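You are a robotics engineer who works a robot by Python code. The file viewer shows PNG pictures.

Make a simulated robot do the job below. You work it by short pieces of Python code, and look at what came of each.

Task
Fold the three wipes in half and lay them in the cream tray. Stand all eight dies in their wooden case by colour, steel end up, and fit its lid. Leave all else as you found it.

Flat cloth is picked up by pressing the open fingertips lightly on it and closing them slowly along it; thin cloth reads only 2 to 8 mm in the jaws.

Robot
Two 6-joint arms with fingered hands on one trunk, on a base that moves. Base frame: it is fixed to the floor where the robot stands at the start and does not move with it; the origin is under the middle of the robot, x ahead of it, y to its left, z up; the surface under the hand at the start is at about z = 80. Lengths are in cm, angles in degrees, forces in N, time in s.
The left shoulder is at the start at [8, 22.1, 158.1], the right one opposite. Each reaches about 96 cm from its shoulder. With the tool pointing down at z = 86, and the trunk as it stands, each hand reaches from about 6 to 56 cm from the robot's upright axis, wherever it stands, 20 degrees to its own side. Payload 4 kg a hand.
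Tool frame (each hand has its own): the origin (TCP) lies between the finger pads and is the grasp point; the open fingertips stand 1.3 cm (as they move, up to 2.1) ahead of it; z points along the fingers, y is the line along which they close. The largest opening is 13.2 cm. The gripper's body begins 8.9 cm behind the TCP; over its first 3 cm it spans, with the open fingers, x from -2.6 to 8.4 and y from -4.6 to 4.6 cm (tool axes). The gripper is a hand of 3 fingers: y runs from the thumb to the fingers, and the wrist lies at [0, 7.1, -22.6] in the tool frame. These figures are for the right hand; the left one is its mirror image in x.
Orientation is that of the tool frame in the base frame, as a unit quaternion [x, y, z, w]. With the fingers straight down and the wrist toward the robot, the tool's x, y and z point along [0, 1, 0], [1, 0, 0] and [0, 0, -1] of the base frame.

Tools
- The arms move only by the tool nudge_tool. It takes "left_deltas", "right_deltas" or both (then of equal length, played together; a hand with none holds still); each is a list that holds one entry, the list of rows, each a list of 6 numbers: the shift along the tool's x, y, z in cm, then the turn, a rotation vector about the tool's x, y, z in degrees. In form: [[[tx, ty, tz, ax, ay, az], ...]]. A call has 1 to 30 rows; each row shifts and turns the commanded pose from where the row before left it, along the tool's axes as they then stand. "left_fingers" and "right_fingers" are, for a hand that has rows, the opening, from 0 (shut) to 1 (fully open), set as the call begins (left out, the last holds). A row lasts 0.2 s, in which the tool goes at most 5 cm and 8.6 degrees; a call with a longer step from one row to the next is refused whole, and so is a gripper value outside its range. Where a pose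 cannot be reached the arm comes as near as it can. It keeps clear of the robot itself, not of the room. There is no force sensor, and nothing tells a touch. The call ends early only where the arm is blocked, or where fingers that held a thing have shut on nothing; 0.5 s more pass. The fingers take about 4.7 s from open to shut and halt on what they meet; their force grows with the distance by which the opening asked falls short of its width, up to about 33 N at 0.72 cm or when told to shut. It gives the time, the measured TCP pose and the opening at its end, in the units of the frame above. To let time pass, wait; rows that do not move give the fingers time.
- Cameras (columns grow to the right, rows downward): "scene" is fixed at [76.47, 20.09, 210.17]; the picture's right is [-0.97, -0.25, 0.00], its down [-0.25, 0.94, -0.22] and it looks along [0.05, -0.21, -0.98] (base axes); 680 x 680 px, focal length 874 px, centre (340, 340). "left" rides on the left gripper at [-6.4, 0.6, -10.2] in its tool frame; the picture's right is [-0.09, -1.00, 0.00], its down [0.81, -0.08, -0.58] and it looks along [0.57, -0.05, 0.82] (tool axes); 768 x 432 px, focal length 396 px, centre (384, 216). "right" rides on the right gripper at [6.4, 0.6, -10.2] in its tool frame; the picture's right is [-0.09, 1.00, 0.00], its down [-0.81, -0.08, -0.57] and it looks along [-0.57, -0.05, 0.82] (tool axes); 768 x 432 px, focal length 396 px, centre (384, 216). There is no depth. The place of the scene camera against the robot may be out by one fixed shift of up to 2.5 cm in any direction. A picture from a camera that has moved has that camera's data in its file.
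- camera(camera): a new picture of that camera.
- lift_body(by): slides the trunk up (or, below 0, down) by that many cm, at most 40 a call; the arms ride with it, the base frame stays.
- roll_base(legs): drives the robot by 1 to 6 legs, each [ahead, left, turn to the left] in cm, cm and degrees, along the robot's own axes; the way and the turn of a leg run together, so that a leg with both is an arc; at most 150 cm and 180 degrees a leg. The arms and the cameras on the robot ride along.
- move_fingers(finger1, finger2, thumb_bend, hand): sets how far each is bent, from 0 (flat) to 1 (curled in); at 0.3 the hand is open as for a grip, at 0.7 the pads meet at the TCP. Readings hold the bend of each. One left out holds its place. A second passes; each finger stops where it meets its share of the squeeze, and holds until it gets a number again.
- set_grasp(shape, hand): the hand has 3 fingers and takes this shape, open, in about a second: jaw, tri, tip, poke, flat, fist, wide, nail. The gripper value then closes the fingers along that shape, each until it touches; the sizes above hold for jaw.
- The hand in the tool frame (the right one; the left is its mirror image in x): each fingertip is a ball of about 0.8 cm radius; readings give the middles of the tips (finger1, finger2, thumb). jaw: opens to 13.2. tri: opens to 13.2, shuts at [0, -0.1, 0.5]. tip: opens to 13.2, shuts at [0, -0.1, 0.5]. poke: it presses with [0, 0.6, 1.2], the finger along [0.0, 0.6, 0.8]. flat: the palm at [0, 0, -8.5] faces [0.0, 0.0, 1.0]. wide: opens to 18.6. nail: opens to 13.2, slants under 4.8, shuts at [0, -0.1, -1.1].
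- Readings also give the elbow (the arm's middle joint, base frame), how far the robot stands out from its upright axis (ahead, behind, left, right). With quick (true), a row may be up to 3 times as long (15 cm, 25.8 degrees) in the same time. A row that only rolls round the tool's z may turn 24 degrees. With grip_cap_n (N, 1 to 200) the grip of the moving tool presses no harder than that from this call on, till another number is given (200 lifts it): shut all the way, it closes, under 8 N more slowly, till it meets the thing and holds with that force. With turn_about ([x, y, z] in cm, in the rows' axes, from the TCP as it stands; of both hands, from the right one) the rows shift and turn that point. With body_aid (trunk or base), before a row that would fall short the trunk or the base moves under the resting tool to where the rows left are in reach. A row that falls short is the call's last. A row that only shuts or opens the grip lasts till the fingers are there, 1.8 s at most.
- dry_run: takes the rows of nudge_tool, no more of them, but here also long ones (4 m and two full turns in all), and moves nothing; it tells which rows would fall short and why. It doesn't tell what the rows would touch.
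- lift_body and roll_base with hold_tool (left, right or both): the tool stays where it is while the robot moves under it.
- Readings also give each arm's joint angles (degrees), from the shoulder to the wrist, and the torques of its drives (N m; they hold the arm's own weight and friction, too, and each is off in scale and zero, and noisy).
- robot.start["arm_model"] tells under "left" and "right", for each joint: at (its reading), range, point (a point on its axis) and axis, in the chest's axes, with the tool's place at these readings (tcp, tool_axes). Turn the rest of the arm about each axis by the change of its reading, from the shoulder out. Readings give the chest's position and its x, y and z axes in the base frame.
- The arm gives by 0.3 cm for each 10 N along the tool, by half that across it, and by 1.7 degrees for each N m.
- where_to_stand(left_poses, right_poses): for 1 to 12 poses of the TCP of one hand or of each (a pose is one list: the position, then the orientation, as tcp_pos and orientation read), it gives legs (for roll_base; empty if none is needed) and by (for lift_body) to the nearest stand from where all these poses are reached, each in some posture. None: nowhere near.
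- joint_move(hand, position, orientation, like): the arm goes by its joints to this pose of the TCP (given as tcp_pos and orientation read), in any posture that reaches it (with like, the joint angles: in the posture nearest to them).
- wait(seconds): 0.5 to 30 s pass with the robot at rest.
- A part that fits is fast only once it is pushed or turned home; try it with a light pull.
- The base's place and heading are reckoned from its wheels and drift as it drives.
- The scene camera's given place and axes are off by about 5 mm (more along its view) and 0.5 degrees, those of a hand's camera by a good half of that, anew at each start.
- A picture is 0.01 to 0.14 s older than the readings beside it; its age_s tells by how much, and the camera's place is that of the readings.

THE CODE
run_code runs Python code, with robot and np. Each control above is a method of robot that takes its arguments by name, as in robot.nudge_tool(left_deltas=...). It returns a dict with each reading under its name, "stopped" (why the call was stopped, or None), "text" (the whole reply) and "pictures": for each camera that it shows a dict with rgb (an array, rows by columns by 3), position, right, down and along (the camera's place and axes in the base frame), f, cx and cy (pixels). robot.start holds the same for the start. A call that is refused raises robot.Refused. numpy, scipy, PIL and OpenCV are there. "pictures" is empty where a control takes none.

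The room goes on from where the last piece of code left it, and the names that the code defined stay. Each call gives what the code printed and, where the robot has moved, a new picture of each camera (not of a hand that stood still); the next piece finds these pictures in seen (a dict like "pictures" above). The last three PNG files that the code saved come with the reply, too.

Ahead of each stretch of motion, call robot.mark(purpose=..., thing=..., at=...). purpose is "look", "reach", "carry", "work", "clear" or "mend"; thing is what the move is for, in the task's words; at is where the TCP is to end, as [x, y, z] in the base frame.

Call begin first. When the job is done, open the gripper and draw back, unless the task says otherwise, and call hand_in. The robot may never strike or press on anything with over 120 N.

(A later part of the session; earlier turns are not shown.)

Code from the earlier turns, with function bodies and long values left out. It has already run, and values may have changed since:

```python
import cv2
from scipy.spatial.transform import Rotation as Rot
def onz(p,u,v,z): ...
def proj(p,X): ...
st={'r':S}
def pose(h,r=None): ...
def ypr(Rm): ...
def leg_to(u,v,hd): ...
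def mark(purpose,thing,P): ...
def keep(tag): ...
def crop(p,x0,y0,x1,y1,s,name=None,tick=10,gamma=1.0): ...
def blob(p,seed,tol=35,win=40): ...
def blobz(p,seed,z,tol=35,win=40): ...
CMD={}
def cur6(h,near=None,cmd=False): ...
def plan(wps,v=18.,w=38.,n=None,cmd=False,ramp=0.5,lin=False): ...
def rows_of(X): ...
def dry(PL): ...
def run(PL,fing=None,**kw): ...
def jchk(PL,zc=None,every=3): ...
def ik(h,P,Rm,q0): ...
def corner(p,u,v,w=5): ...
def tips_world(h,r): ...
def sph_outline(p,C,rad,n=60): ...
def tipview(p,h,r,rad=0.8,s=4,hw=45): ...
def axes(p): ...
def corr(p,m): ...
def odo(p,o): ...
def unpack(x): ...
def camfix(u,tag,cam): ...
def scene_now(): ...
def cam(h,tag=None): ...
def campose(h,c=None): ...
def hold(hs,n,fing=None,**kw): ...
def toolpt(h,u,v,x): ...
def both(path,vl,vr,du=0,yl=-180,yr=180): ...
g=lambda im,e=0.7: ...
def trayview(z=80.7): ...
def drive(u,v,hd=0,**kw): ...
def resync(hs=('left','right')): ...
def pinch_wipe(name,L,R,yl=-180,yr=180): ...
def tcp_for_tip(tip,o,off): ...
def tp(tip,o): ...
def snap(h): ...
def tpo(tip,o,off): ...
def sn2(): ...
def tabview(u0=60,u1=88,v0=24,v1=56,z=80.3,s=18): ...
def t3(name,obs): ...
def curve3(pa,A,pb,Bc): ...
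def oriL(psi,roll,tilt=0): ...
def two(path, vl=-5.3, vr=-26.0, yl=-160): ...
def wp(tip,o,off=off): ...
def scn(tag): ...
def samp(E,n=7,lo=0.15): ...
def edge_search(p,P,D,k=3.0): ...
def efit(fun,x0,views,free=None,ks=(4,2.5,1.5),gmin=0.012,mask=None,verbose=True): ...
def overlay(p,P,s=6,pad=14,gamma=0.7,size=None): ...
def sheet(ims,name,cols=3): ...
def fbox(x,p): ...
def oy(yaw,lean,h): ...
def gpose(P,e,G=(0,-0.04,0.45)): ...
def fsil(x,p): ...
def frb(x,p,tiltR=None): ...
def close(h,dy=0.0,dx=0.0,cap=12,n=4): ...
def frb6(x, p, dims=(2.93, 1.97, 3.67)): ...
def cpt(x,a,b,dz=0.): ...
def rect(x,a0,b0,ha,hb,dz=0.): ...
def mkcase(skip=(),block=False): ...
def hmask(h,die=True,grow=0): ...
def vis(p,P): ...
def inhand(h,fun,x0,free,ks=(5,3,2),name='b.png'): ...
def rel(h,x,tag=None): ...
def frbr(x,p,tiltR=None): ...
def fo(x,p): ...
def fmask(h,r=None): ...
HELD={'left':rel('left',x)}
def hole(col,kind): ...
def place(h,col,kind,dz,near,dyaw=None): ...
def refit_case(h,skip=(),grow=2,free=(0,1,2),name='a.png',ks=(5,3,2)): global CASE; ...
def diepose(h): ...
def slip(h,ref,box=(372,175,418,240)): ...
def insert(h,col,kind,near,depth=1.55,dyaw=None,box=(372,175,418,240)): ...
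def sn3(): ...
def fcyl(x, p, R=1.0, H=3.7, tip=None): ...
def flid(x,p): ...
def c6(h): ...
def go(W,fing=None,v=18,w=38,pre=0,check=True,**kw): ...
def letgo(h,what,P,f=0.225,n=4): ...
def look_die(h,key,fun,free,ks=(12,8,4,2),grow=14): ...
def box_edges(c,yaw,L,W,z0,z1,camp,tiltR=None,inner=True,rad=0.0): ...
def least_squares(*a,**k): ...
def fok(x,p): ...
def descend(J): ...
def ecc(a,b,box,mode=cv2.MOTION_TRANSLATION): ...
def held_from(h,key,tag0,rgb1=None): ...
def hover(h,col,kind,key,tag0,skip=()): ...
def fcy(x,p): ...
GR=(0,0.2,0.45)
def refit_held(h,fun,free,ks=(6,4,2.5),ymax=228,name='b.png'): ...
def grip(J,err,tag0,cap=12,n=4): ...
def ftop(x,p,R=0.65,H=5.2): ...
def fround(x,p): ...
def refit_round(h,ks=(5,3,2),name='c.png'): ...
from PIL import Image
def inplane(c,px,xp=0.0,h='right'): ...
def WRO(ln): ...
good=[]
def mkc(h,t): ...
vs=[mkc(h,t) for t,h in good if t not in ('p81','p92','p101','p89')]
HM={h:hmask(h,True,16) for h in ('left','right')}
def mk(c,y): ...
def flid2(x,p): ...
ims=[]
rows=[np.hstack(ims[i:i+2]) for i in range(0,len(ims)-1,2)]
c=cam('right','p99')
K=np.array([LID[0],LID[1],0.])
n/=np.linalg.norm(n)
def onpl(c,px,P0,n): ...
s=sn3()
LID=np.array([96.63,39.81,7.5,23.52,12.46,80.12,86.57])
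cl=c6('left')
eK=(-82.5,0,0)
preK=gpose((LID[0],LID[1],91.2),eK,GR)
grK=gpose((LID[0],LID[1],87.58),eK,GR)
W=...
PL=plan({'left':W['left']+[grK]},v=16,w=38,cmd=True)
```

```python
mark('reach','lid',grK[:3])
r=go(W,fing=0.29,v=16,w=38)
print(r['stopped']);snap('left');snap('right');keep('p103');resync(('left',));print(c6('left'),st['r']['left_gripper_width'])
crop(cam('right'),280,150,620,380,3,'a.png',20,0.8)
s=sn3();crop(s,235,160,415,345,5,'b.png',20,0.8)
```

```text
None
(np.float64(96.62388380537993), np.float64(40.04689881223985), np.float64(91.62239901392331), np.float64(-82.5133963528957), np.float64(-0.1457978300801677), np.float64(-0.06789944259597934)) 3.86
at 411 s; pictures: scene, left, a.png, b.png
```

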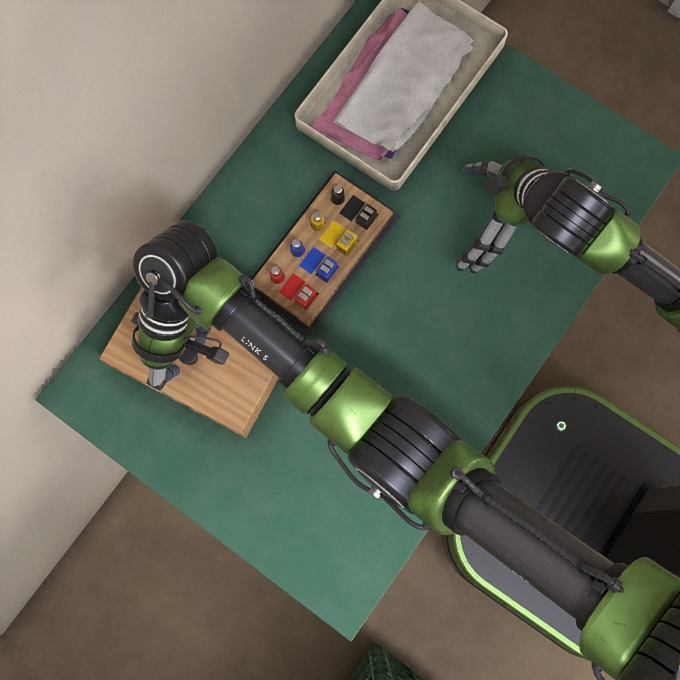

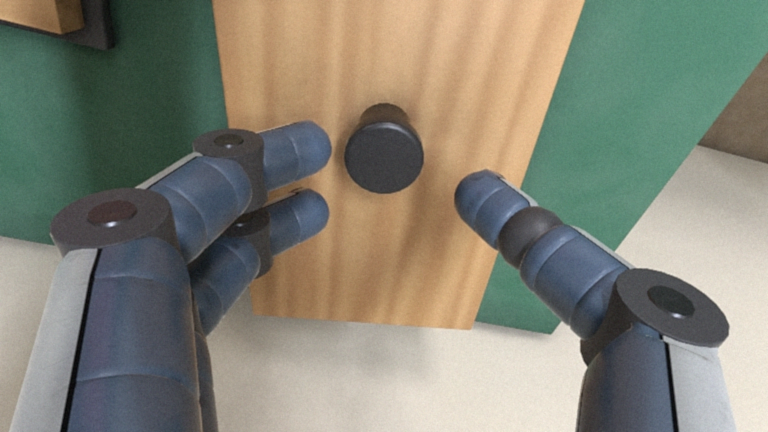

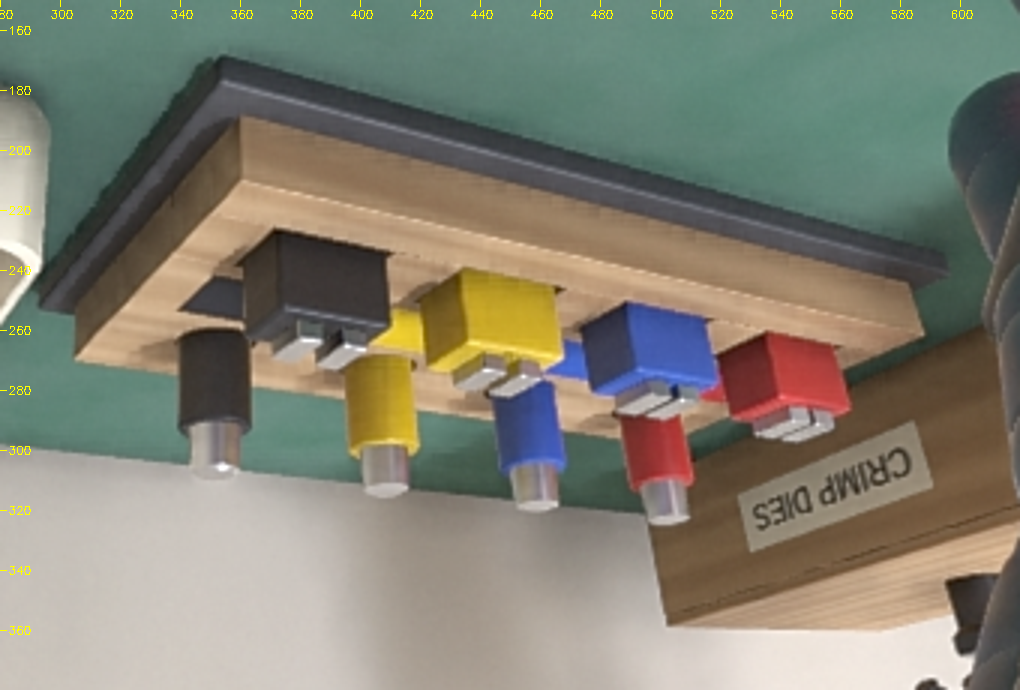

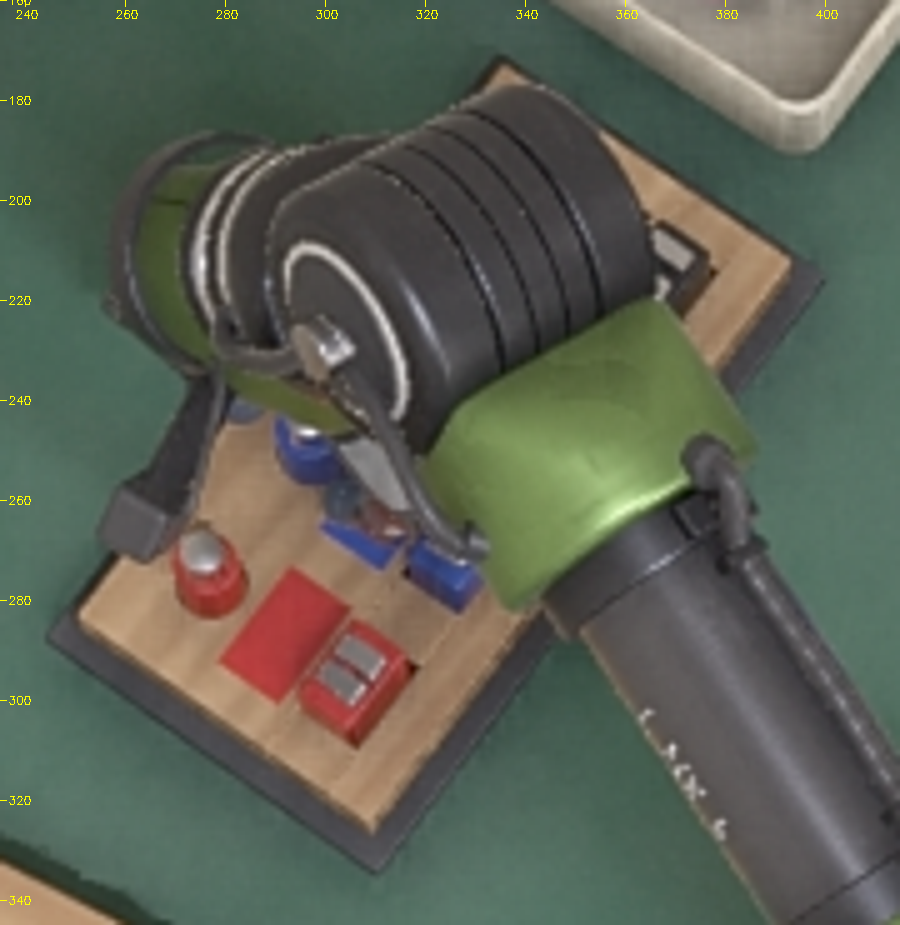

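```python
LL,LW,LH=23.52,12.46,6.45
def Rx6(x): return Rot.from_euler('xy',x[4:6],degrees=True).as_matrix()@Rot.from_euler('z',x[3],degrees=True).as_matrix()
def circ(r,z,a0=0,a1=360,n=24):
    a=np.radians(np.linspace(a0,a1,n,endpoint=False));return np.c_[r*np.cos(a),r*np.sin(a),np.full(n,z)],np.c_[-np.sin(a),np.cos(a),np.zeros(n)]
def seg(a,b,n):
    a=np.array(a,float);b=np.array(b,float);t=np.linspace(0.03,0.97,n)[:,None];return a+(b-a)*t,np.tile((b-a)/np.linalg.norm(b-a),(n,1))
def xf(x,parts):
    R=Rx6(x);return np.vstack([p for p,d in parts])@R.T+np.array(x[:3]),np.vstack([d for p,d in parts])@R.T
KR,KH=1.35,2.75
def ftopL(x,p):
    # seen from the left camera (at the -x end of the lid): two long top edges, far top edge, far rim of the knob's head, near foot of its stem
    a,b=LL/2,LW/2
    return xf(x,[seg((-a,b,LH),(a,b,LH),50),seg((-a,-b,LH),(a,-b,LH),50),seg((a,-b,LH),(a,b,LH),24),circ(KR,LH+KH,-85,90,14),circ(1.06,LH,135,232,7)])
def polymask(pl):
    M=np.zeros((432,768),np.uint8)
    for a in pl:cv2.fillPoly(M,[np.array(a,np.int32)],1)
    return lambda c,y:(1.0-M[np.clip(y[:,1].astype(int),0,431),np.clip(y[:,0].astype(int),0,767)])*((y[:,0]>3)&(y[:,0]<764)&(y[:,1]>3)&(y[:,1]<428))
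mL=polymask([[(0,180),(130,170),(190,122),(320,112),(340,150),(338,225),(275,282),(225,335),(225,432),(0,432)],[(446,190),(490,160),(570,205),(740,280),(768,432),(570,432),(570,345),(450,228)]])
c=cam('left');L0=np.array([LID[0],LID[1],80.12,7.5,0,0])
L1=efit(ftopL,L0,[c],free=[0,1,3],ks=(6,3,2),mask=mL);L2=efit(ftopL,L1,[c],free=[0,1,2,3,4,5],ks=(3,2),mask=mL)
P=ftopL(L1,c)[0];P=P[mL(c,proj(c,P))>0];sheet([overlay(c,P,size=1100,pad=20)],'a.png')
# case in the right camera: block and plate
def fblk(x,p): return samp(box_edges(x[:2],x[2],x[3],x[4],x[5],x[6],p['position']),16,0.04)
cR=cam('right');mR=lambda c,y:((y[:,0]>292)&(y[:,0]<596))*1.0
def fcaseR(x,p):
    # x: u,v,z(block top),yaw,rx,ry, block half sizes a(u),b(v), plate half sizes A,Bb, plate top, plate foot (below block top)
    a,b,A,Bb,h1,h0=x[6:12]
    return xf(x,[seg((-a,-b,0),(-a,b,0),24),seg((-a,-b,0),(a,-b,0),12),seg((a,-b,0),(a,-b+3,0),4),seg((-a,b,0),(-a+1.8,b,0),3),seg((-a,-b,-h1),(-a,b,-h1),24),seg((-a,-b,-h1),(a,-b,-h1),12),
      seg((-a,-b,-h1),(-a,-b,0),5),seg((a,-b,-h1),(a,-b,0),5),seg((-a,b,-h1),(-a,b,0),5),seg((-A,-Bb,-h0),(-A,Bb,-h0),24),seg((-A,-Bb,-h1),(-A,Bb,-h1),24),seg((-A,-Bb,-h1),(A,-Bb,-h1),10),seg((-A,Bb,-h0),(-A,Bb,-h1),3),seg((A,-Bb,-h0),(A,-Bb,-h1),3)])
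C0=np.array([91.43,14.27,82.57,-1.05,0,0,5.5,10.98,6.25,11.75,1.72,2.45])
C1=efit(fcaseR,C0,[cR],free=[0,1,2,3],ks=(5,3,2),mask=mR);C2=efit(fcaseR,C1,[cR],free=[0,1,2,3,8,9,10,11],ks=(2.5,2,1.5),mask=mR)
sheet([overlay(cR,fcaseR(C2,cR)[0],size=1300,pad=12,gamma=0.7)],'b.png')
```

```text
fit [96.59 39.79 80.12  7.34  0.    0.  ] n 76 rms 0.64
fit [96.64 39.83 80.04  7.41  0.14  0.04] n 78 rms 0.17
fit [91.23 14.23 82.66 -0.97  0.    0.    5.5  10.98  6.25 11.75  1.72  2.45] n 154 rms 0.84
fit [91.36 14.29 82.6  -0.93  0.    0.    5.5  10.98  6.55 11.87  1.64  2.27] n 152 rms 0.23
at 411 s; pictures: a.png, b.png
```

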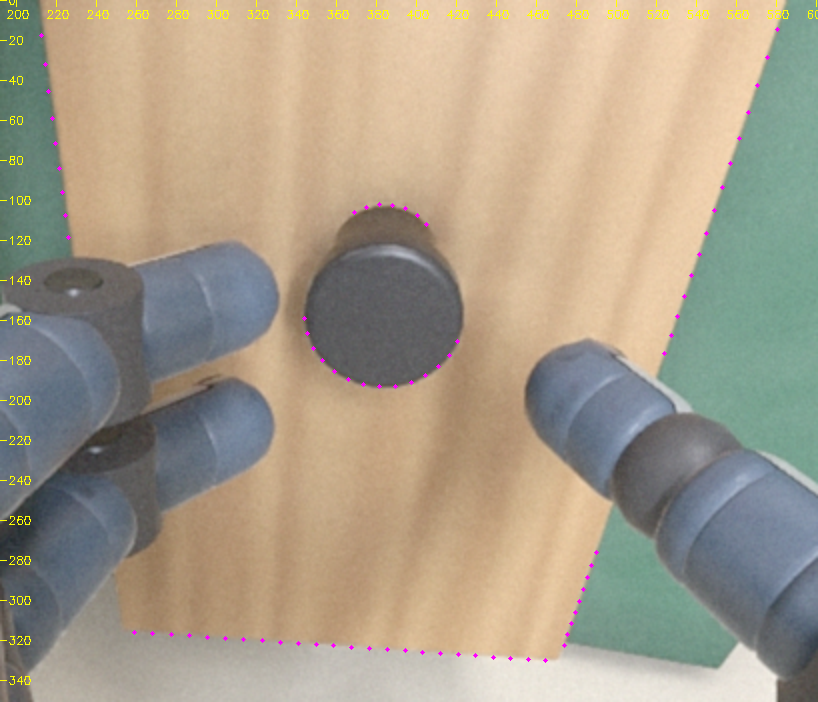

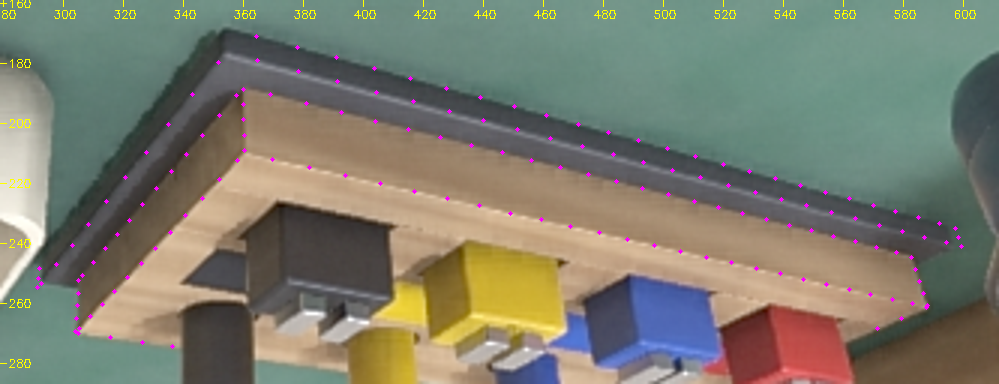

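```python
CR=C2.copy();LP=L2.copy();LP[4:6]=0
eK=(-82.6,0,0);resync(('left',))
grK=gpose((LP[0],LP[1],87.62),eK,GR)
r=run(plan({'left':[gpose((LP[0],LP[1],89.6),eK,GR),grK]},v=5,w=20,cmd=True));snap('left');keep('p104');resync(('left',))
c=cam('left');L3=efit(ftopL,LP,[c],free=[0,1,2,3,4,5],ks=(4,3,2),mask=mL)
P=ftopL(L3,c)[0];P=P[mL(c,proj(c,P))>0];sheet([overlay(c,P,size=1100,pad=20)],'a.png')
p,Rm=campose('left');kn=L3[:3]+Rx6(L3)@[0,0,LH+1.1];print('stem centre in tool',Rm.T@(kn-p),p,ypr(Rm),st['r']['left_fingertips'])
```

```text
fit [96.65 39.82 80.03  7.37  0.08 -0.  ] n 82 rms 0.19
stem centre in tool [-0.    0.25  0.54] [96.62 40.06 88.13] [-82.58   0.19   0.25] [[-1.18, 2.73, 0.54], [1.12, 2.62, 0.52], [-0.02, -2.81, 0.36]]
at 413 s; pictures: scene, left, a.png
```

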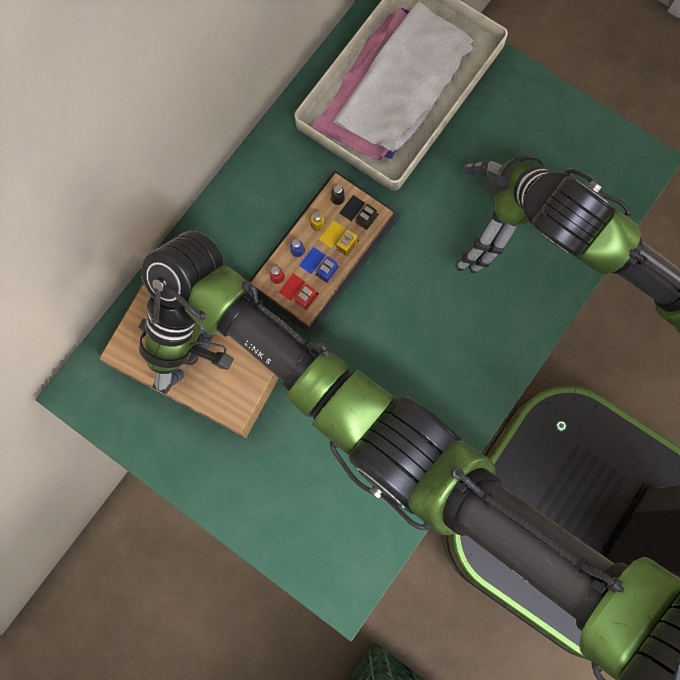

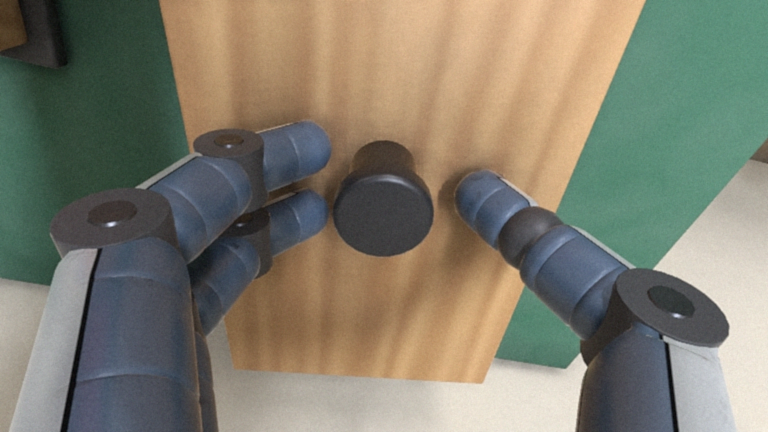

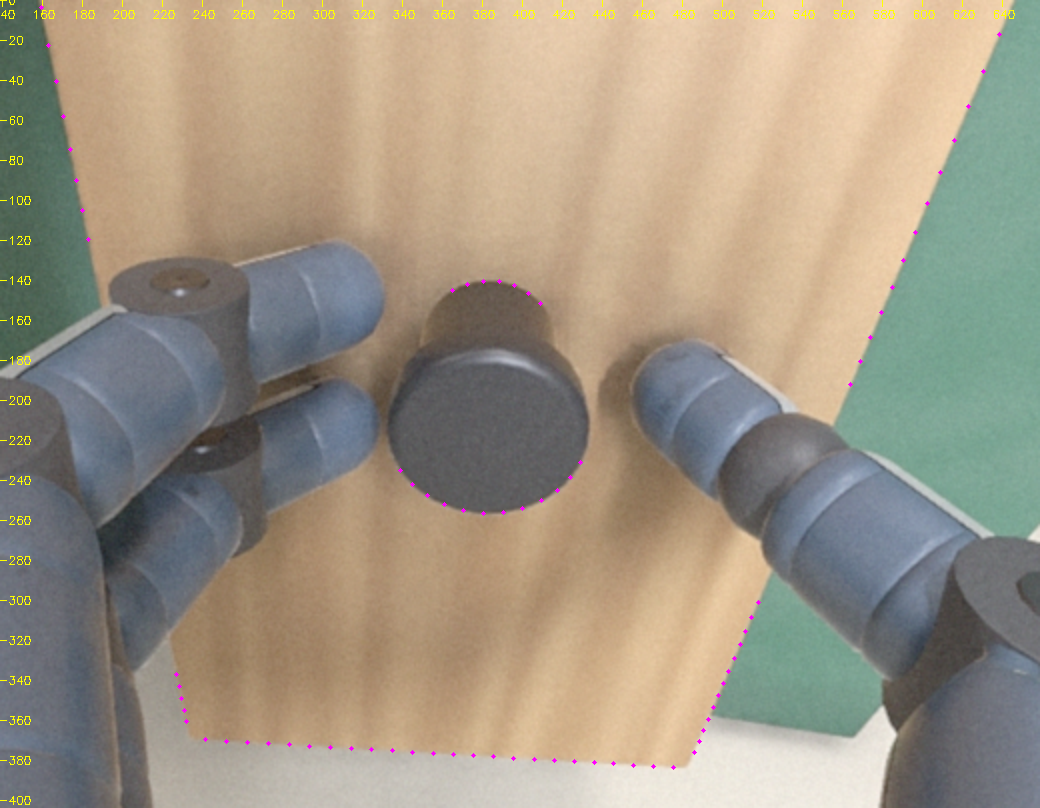

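```python
r=hold(('left',),5,fing=0.0,grip_cap_n=20);snap('left');keep('p105')
print(r['stopped'],r['left_gripper_width'],r['left_fingertips'])
c=cam('left');mL2=polymask([[(0,175),(130,165),(205,118),(350,112),(385,150),(345,225),(295,282),(245,335),(245,432),(0,432)],[(415,190),(460,155),(550,200),(730,270),(768,432),(560,432),(555,345),(425,228)]])
L4=efit(ftopL,L3,[c],free=[0,1,2,3,4,5],ks=(8,4,3,2),mask=mL2)
P=ftopL(L4,c)[0];P=P[mL2(c,proj(c,P))>0];sheet([overlay(c,P,size=1100,pad=20)],'a.png')
HELD['left']=rel('left',L4);print(HELD['left'],c6('left'))
```

```text
None 1.52 [[-1.18, 1.64, 0.44], [1.13, 1.41, 0.49], [-0.06, -1.37, 0.3]]
fit [96.62 39.74 80.07  8.18  0.35  0.05] n 72 rms 0.21
(array([-0.05,  0.25,  8.03]), array([[ 1.  , -0.01,  0.  ],
       [-0.01, -1.  ,  0.  ],
       [ 0.  , -0.  , -1.  ]])) (np.float64(96.62337672664745), np.float64(40.06237305844416), np.float64(88.12726645158045), np.float64(-82.57734379891006), np.float64(0.19144215045059534), np.float64(0.2485506464084035))
at 416 s; pictures: scene, left, a.png
```

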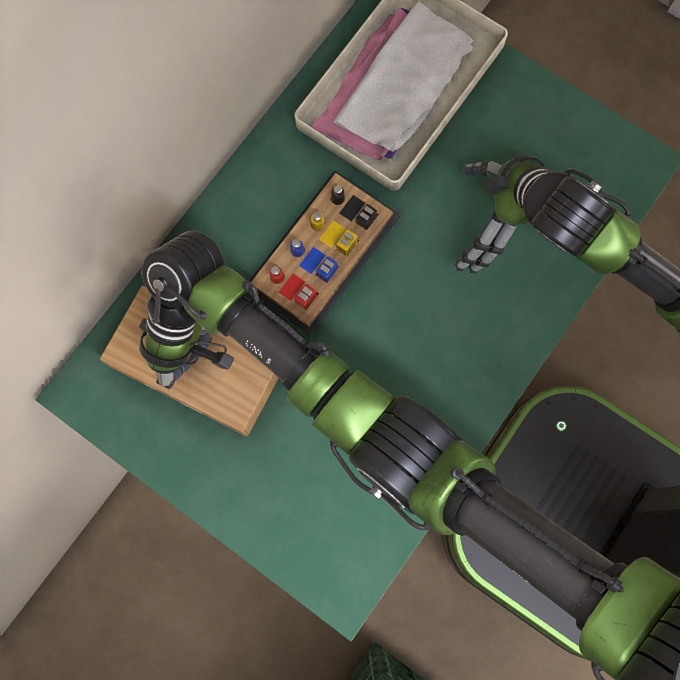

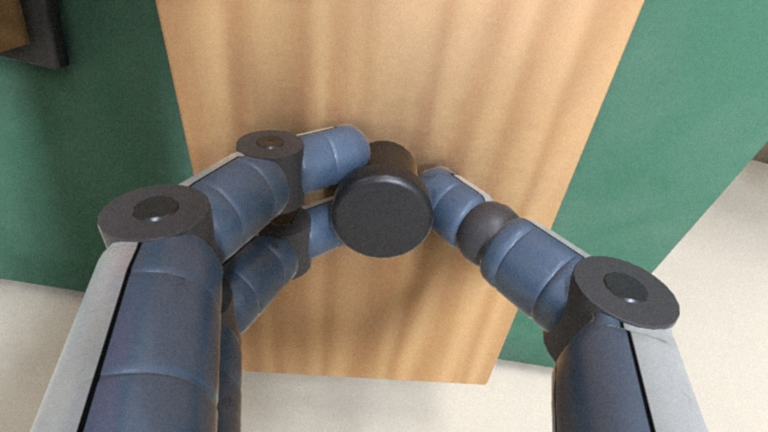

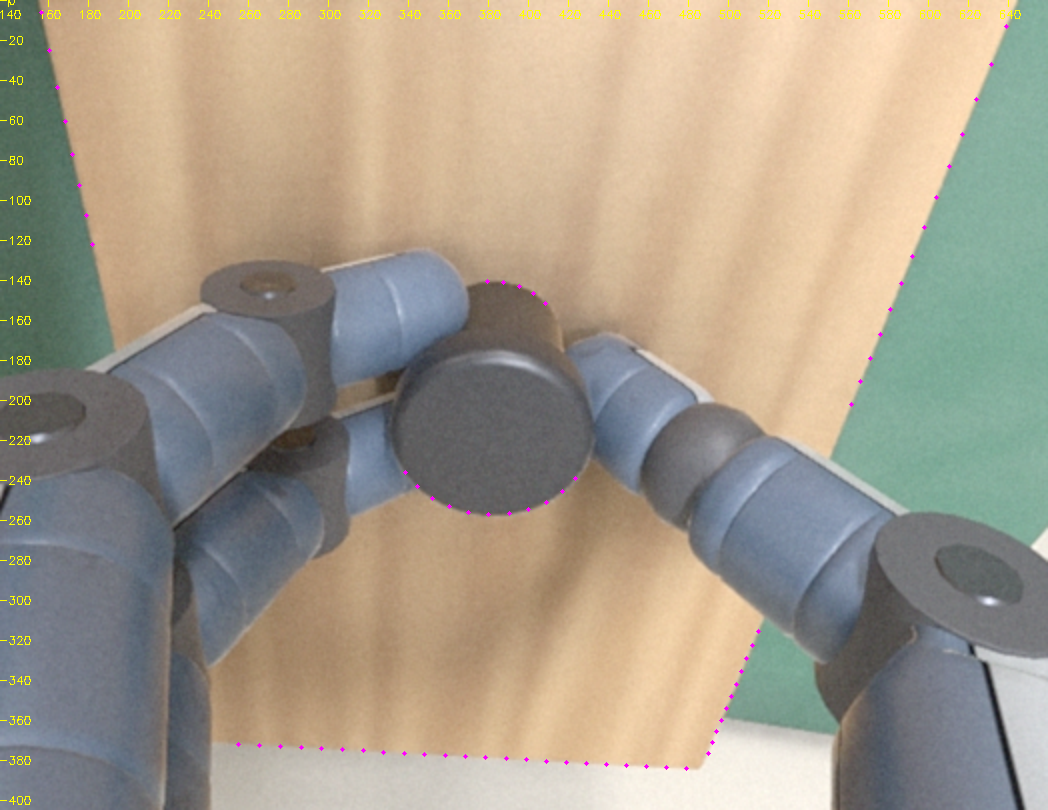

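```python
CL=np.array([91.42,14.19,82.57,-1.14])
def lidpose():
    p,Rm=campose('left');t_,R_=HELD['left'];Rd=Rm@R_;o=p+Rm@t_;z=Rd[:,2]
    rx=np.degrees(np.arctan2(-z[1],np.hypot(z[0],z[2])));ry=np.degrees(np.arctan2(z[0],z[2]))
    Rz=Rot.from_euler('xy',[rx,ry],degrees=True).as_matrix().T@Rd;return np.r_[o,np.degrees(np.arctan2(Rz[1,0],Rz[0,0])),rx,ry]
def lidat(x,near):
    t_,R_=HELD['left'];Rt=Rx6(x)@R_.T;e=np.array(ypr(Rt));e[0]+=360*np.round((near-e[0])/360);return tuple(np.r_[np.array(x[:3])-Rt@t_,e])
print(lidpose());resync(('left',));cl=c6('left')
yF=CL[3]-90
W={'left':[lidat((96.6,39.74,83.0,8.18,0,0),-83),lidat((96.0,37.5,87.3,2,0,0),-88),lidat((93.8,27,88.6,-42,0,0),-130),lidat((91.7,15.5,88.5,yF+6,0,0),-175),lidat((CL[0],CL[1],86.9,yF,0,0),-181)]}
low=lidat((CL[0],CL[1],79.6,yF,0,0),-181)
PL=plan({'left':W['left']+[low]},v=12,w=32,cmd=True);print(len(PL['left']));print(np.round(PL['left'],1))
print(robot.dry_run(left_deltas=[rows_of(PL['left'])[:30]])['text']);jchk(PL)
```

```text
[96.62 39.74 80.07  8.18  0.35  0.05]
25
[[  96.6   40.    88.1  -82.6    0.2    0.2]
 [  96.6   40.    88.6  -82.6    0.2    0.1]
 [  96.6   40.    90.   -82.6    0.2   -0.1]
 [  96.5   39.8   92.2  -83.1    0.2   -0.2]
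 [  96.3   38.8   94.3  -85.7    0.2   -0.2]
 [  95.9   37.1   95.5  -91.     0.2   -0.2]
 [  95.5   35.5   95.9  -97.2    0.2   -0.2]
 [  95.2   34.    96.2 -103.5    0.2   -0.2]
 [  95.    32.5   96.4 -109.8    0.2   -0.2]
 [  94.7   31.1   96.5 -116.     0.1   -0.3]
 [  94.5   29.7   96.6 -122.3    0.1   -0.3]
 [  94.2   28.2   96.6 -128.6    0.1   -0.3]
 [  93.9   26.6   96.6 -134.8    0.    -0.3]
 [  93.6   25.    96.6 -141.1    0.    -0.3]
 [  93.3   23.2   96.6 -147.4   -0.    -0.3]
 [  93.    21.4   96.6 -153.6   -0.    -0.3]
 [  92.7   19.7   96.6 -159.9   -0.1   -0.3]
 [  92.4   18.    96.6 -166.2   -0.1   -0.3]
 [  92.1   16.3   96.5 -172.5   -0.1   -0.2]
 [  91.8   14.9   96.2 -178.7   -0.2   -0.2]
 [  91.7   14.2   94.1 -181.9   -0.2   -0.2]
 [  91.7   14.2   91.7 -181.9   -0.2   -0.2]
 [  91.7   14.2   89.5 -181.9   -0.2   -0.2]
 [  91.7   14.2   88.1 -181.9   -0.2   -0.2]
 [  91.7   14.2   87.6 -181.9   -0.2   -0.2]]
every row is in reach
left fingertips at the last pose, as now bent (base frame): [[89.9, -17.0, 87.2], [89.1, -19.3, 87.2], [92.2, -19.2, 87.4]]
left max err 0.00 min [ -25.   33.    0.   45.  -42. -108. -158.] max [ -5.  49.   0.  81. -15. -69. -82.] step [2. 1. 0. 5. 3. 3. 5.]
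at 416 s; pictures: scene
```

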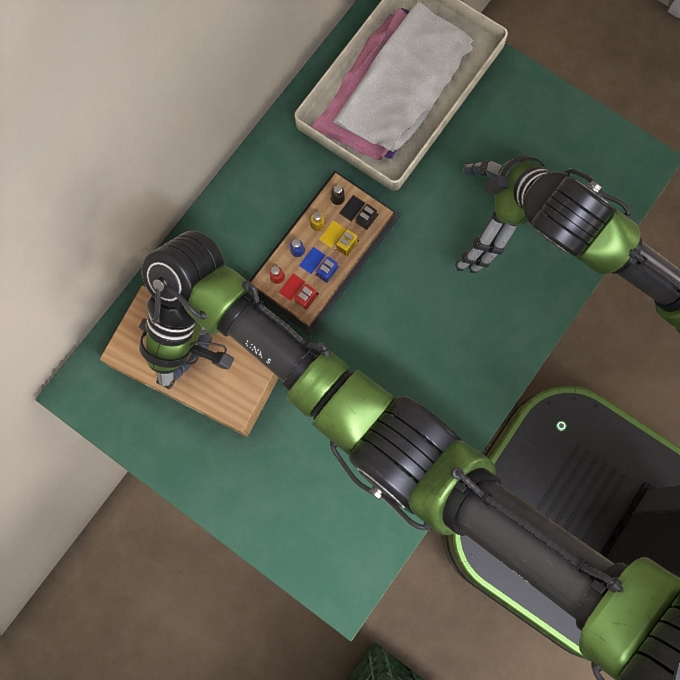

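```python
W['left'][-1]=lidat((CL[0],CL[1],87.1,yF,0,0),-181)
mark('carry','lid',lidat((CL[0],CL[1],80.9,yF,0,0),-181)[:3])
r=go(W,v=12,w=32)
print(r['stopped'],r['left_gripper_width'],r['left_fingertips']);snap('left');snap('right');keep('p106');resync(('left',))
c=cam('left');L5=efit(ftopL,lidpose(),[c],free=[0,1,2,3,4,5],ks=(12,8,4,3,2),mask=mL2);print(lidpose())
P=ftopL(L5,c)[0];P=P[mL2(c,proj(c,P))>0];sheet([overlay(c,P,size=1100,pad=20)],'a.png')
def fsideR(x,p):
    # seen from the right camera: lid turned by -90, so its +x end and its -y side face the camera
    a,b=LL/2,LW/2
    return xf(x,[seg((a,-b,0),(-a,-b,0),36),seg((a,-b,0),(a,b,0),18),seg((a,b,0),(a,b,LH),10),seg((-a,-b,0),(-a,-b,LH),10),seg((a,-b,0),(a,-b,LH),10)])
cR=cam('right');sheet([overlay(cR,np.vstack([fsideR(L5,cR)[0],fcaseR(CR,cR)[0]]),size=1300,pad=12,gamma=0.7)],'b.png')
```

```text
None 1.46 [[-1.18, 1.64, 0.44], [1.13, 1.41, 0.49], [-0.06, -1.37, 0.3]]
fit [ 91.61  14.16  87.16 -90.84  -0.32  -1.74] n 73 rms 0.22
[ 91.38  14.17  87.17 -91.24  -0.11   0.09]
at 422 s; pictures: scene, left, a.png, b.png
```

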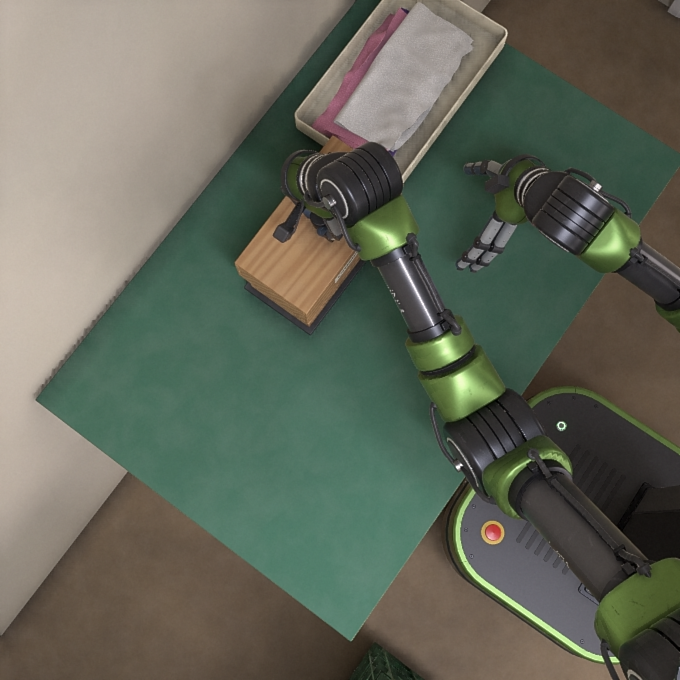

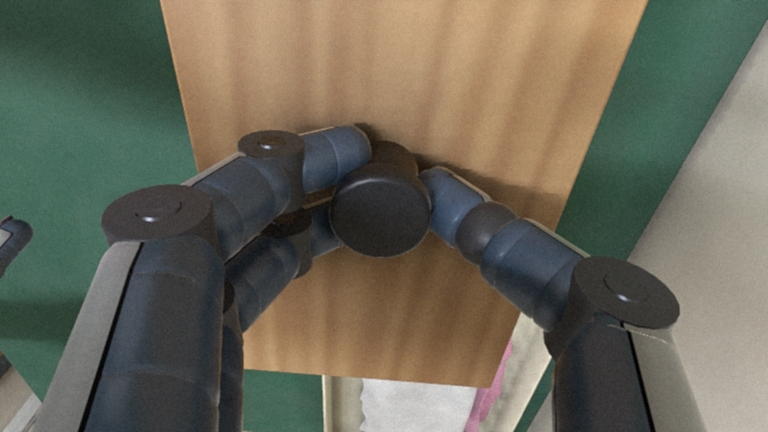

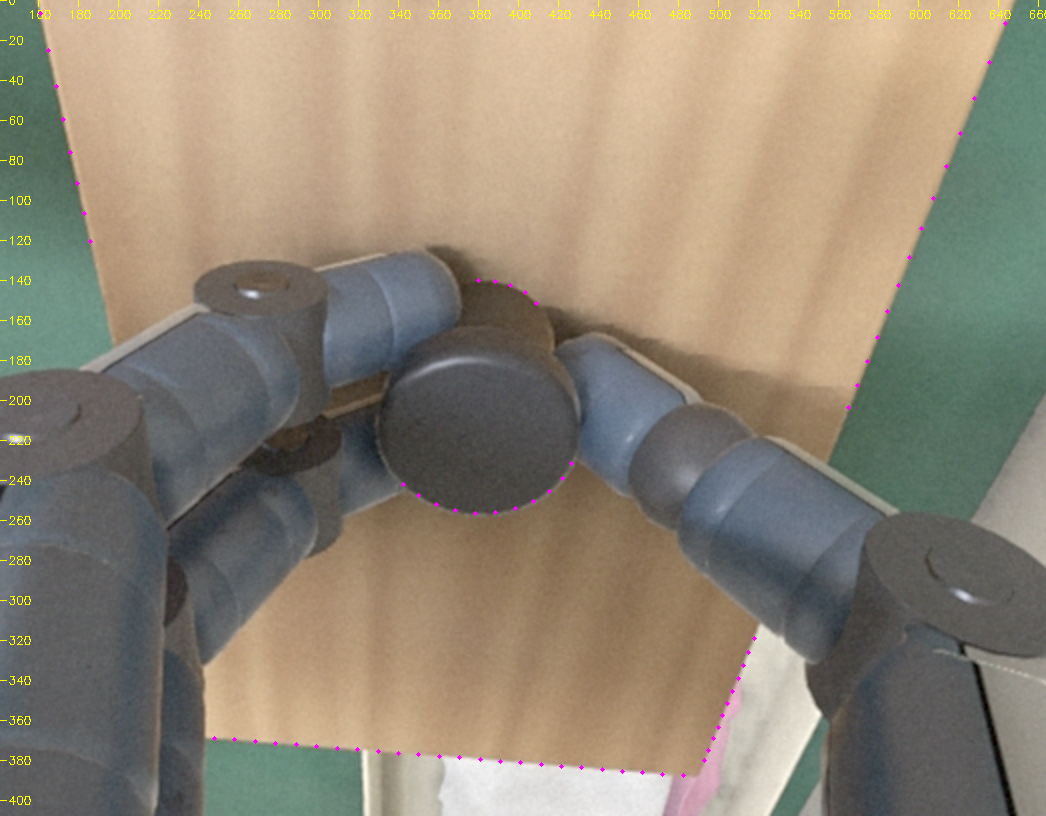

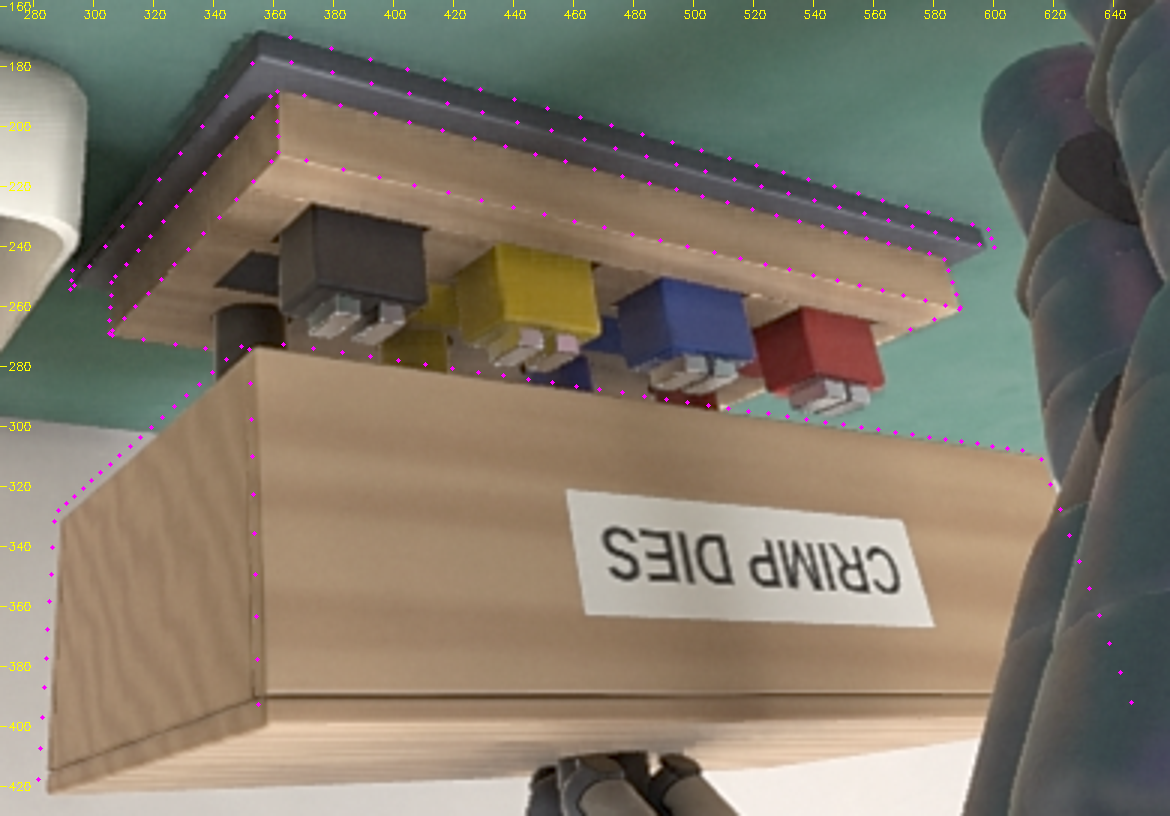

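```python
HELD['left']=rel('left',L5)
r=go({'left':[lidat((CL[0],CL[1],85.2,yF,0,0),-181),lidat((CL[0],CL[1],83.1,yF,0,0),-181)]},v=4.5,w=10)
print(r['stopped'],r['left_gripper_width']);snap('left');snap('right');keep('p107');resync(('left',))
def lidmeas(show=True):
    c=cam('left');Ll=efit(ftopL,lidpose(),[c],free=[0,1,2,3,4,5],ks=(6,4,3,2),mask=mL2)
    cR=cam('right');x0=Ll+np.r_[CR[:3]-CL[:3],CR[3]-CL[3],0,0]
    mR2=lambda c,y:((y[:,0]<np.interp(y[:,1],[0,200,300,432],[596,596,612,592]))&(y[:,0]>297-np.clip(y[:,1]-262,0,40)))*1.0
    Lr=efit(fsideR2,x0,[cR],free=[0,1,2,3,4,5],ks=(3,2,1.5),mask=mR2)
    print('left cam : lid - case',np.round(Ll[:4]-CL+[0,0,0,90],2),'tilt',Ll[4:]);print('right cam: lid - case',np.round(Lr[:4]-CR[:4]+[0,0,0,90],2),'tilt',Lr[4:])
    if show:
        P=np.vstack([fsideR2(Lr,cR)[0]]);sheet([overlay(cR,P,size=1400,pad=40,gamma=0.7)],'b.png')
    return Ll,Lr
def fsideR2(x,p):
    a,b=LL/2,LW/2
    return xf(x,[seg((a,-b,0),(-a,-b,0),36),seg((a,-b,0),(a,b,0),18),seg((a,b,0),(a,b,LH),10),seg((-a,-b,0),(-a,-b,LH),10),seg((a,-b,0),(a,-b,LH),10),seg((a,b,LH),(3,b,LH),12),seg((-a,b,LH),(-a,-b,LH),10),seg((a,-b,LH),(-a,-b,LH),20),seg((a,-b,LH),(a,b,LH),10)])
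print(lidpose());Ll,Lr=lidmeas()
```

```text
None 1.46
[ 91.45  14.19  83.13 -90.86   0.1    0.08]
fit [ 91.46  14.19  83.13 -90.87   0.08  -0.  ] n 72 rms 0.21
fit [ 91.53  14.38  83.22 -90.77   0.02  -0.3 ] n 123 rms 0.26
left cam : lid - case [ 0.04 -0.    0.56  0.27] tilt [ 0.08 -0.  ]
right cam: lid - case [0.18 0.09 0.62 0.16] tilt [ 0.02 -0.3 ]
at 424 s; pictures: scene, left, b.png
```

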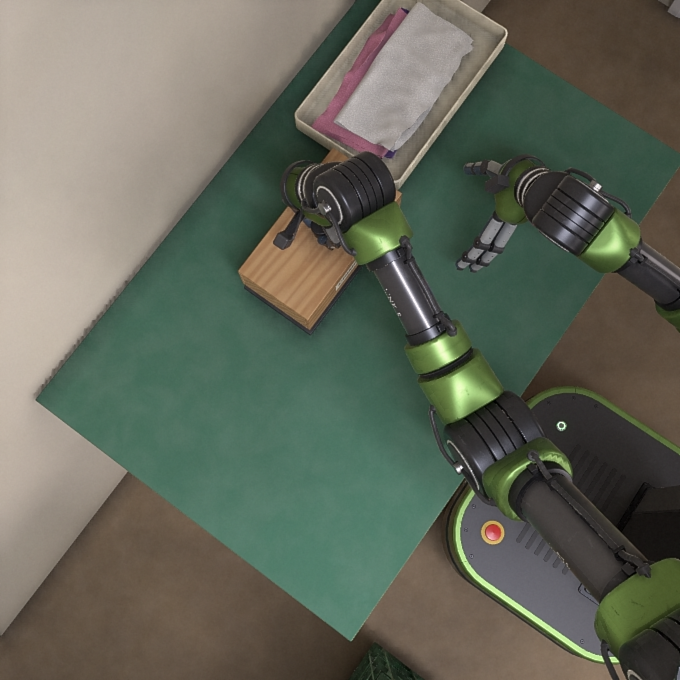

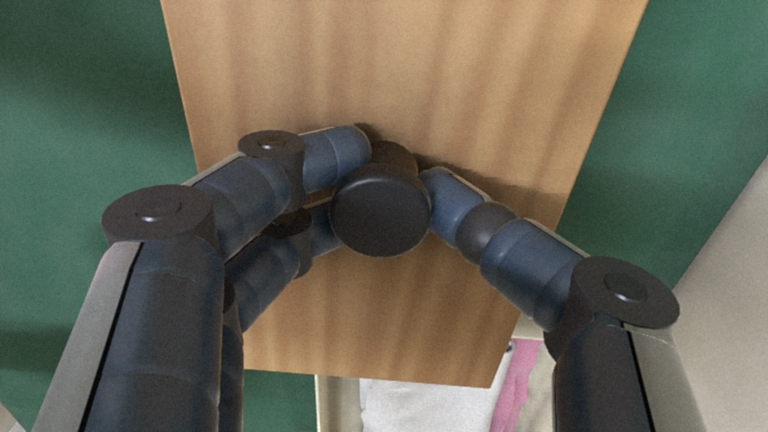

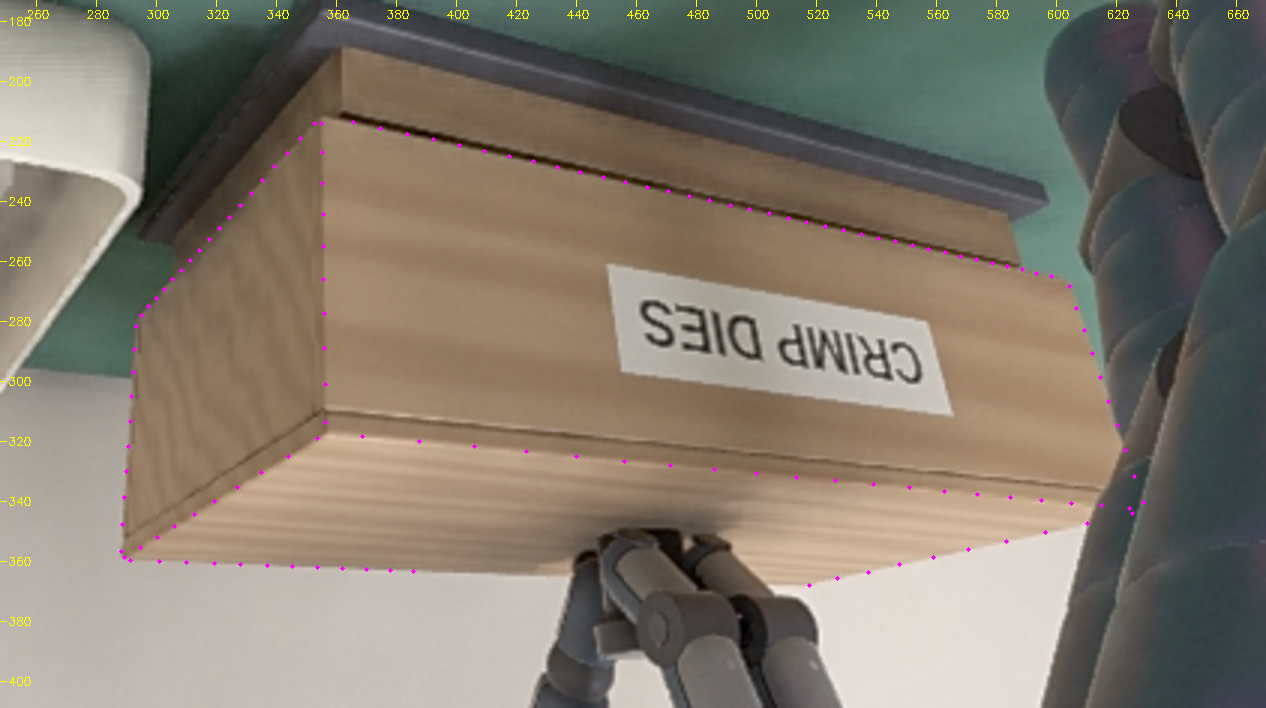

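```python
HELD['left']=rel('left',Ll);tq0=st['r'].get('left_joint_torques',None);print([k for k in st['r'] if 'left' in k])
TG=np.array([CL[0]-0.03,CL[1]-0.01,0,yF+0.05,0,0.1])
def lz(z):
    x=TG.copy();x[2]=z;return lidat(x,-181)
r0=st['r']
r=run(plan({'left':[lz(82.8),lz(81.95)]},v=2.0,w=8,cmd=True,lin=True,ramp=0.4))
print(r['stopped'],r['left_gripper_width']);snap('left');snap('right');keep('p108');print(lidpose(),c6('left'),CMD['left'][0])
Ll,Lr=lidmeas()
for k in r:
    if 'left' in k and 'torq' in k:print(r0[k],r[k])
```

```text
['left_tcp_pos', 'left_orientation', 'left_gripper_width', 'left_shape', 'left_bend', 'left_fingertips', 'left_joint angles', 'left_joint torques', 'left_elbow', "left joints allow a turn about the tool's z of", 'trunk travel left (down, up)']
None 1.46
[ 91.38  14.27  81.88 -91.37   0.15   0.08] (np.float64(91.70025160358595), np.float64(14.130939833361126), np.float64(89.97257073194889), np.float64(-182.2183273723815), np.float64(-2.2004069721438593), np.float64(0.015441022601835627)) [91.7  14.13 89.97]
fit [ 91.39  14.27  81.88 -91.36   0.15   0.09] n 73 rms 0.24
fit [ 91.44  14.43  81.98 -91.25   0.09  -0.18] n 120 rms 0.38
left cam : lid - case [-0.04  0.08 -0.69 -0.22] tilt [0.15 0.09]
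right cam: lid - case [ 0.08  0.15 -0.62 -0.32] tilt [ 0.09 -0.18]
[1.56, 27.81, 0.11, 5.01, -0.15, 0.37, -0.02] [1.71, 28.57, 0.05, 5.28, -0.06, 0.36, -0.02]
at 425 s; pictures: scene, left, b.png
```

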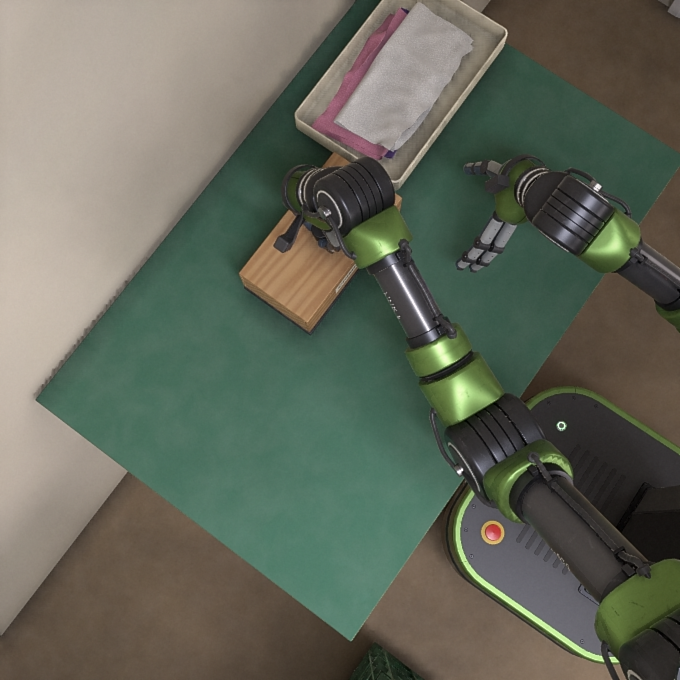

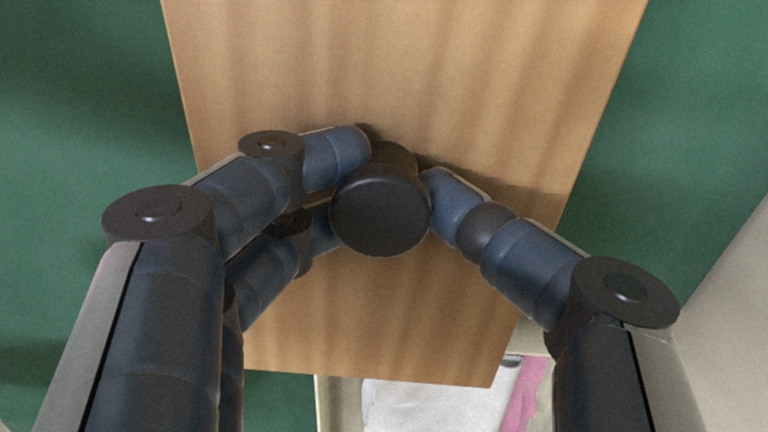

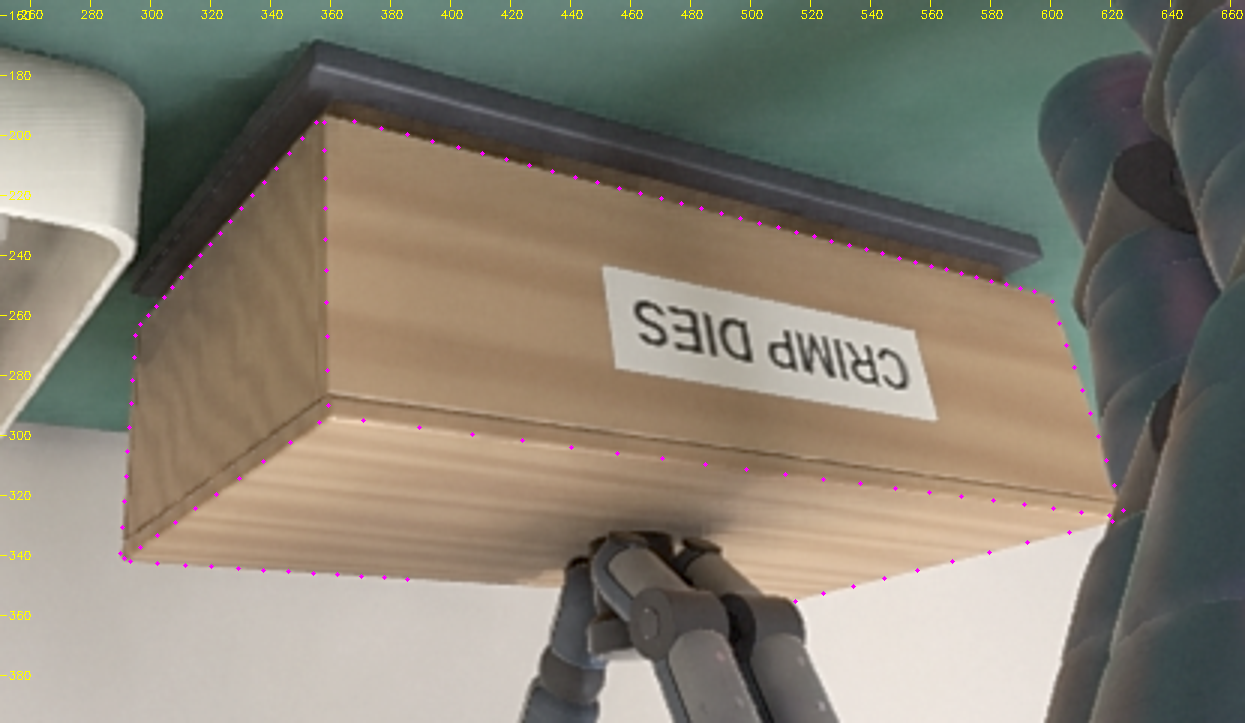

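```python
TG[1]-=0.04;TG[3]+=0.12
mark('work','lid',lz(80.9)[:3])
def rep(tag):
    r=st['r'];snap('left');snap('right');keep(tag);print('stopped',r['stopped'],'width',r['left_gripper_width'],'tcp z',round(pose('left')[0][2],2),'cmd z',round(CMD['left'][0][2],2),'torques',r['left_joint torques'],'tips',r['left_fingertips'])
    Ll,Lr=lidmeas(False);cR=cam('right');Cc=efit(fplate,CR,[cR],free=[2],ks=(6,3,2),mask=mR)
    print('lid in tool',rel('left',Ll)[0],'plate rise %.2f'%(Cc[2]-CR[2]));crop(cR,280,150,625,345,4,'b.png',20,0.7);return Ll,Lr,Cc
def fplate(x,p):
    a,b,A,Bb,h1,h0=x[6:12];return xf(x,[seg((-A,-Bb,-h0),(-A,Bb,-h0),24),seg((-A,-Bb,-h1),(-A,Bb,-h1),24)])
r=run(plan({'left':[lz(80.9),lz(80.2)]},v=1.6,w=8,cmd=True,lin=True,ramp=0.4))
Ll,Lr,Cc=rep('p109')
```

```text
stopped None width 1.5 tcp z 88.76 cmd z 88.22 torques [1.12, 19.37, 0.04, 2.21, 0.11, -0.07, 0.04] tips [[-1.25, 1.47, 0.37], [1.13, 1.41, 0.49], [-0.06, -1.37, 0.3]]
fit [ 91.44  14.14  80.83 -91.36   0.09   0.03] n 73 rms 0.24
fit [ 91.5   14.32  80.91 -91.26  -0.    -0.21] n 128 rms 0.31
left cam : lid - case [ 0.02 -0.05 -1.74 -0.22] tilt [0.09 0.03]
right cam: lid - case [ 0.14  0.04 -1.68 -0.33] tilt [-0.   -0.21]
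fit [91.36 14.29 82.89 -0.93  0.    0.    5.5  10.98  6.55 11.87  1.64  2.27] n 26 rms 0.77
lid in tool [-0.05  0.02  7.95] plate rise 0.29
at 427 s; pictures: scene, left, b.png
```

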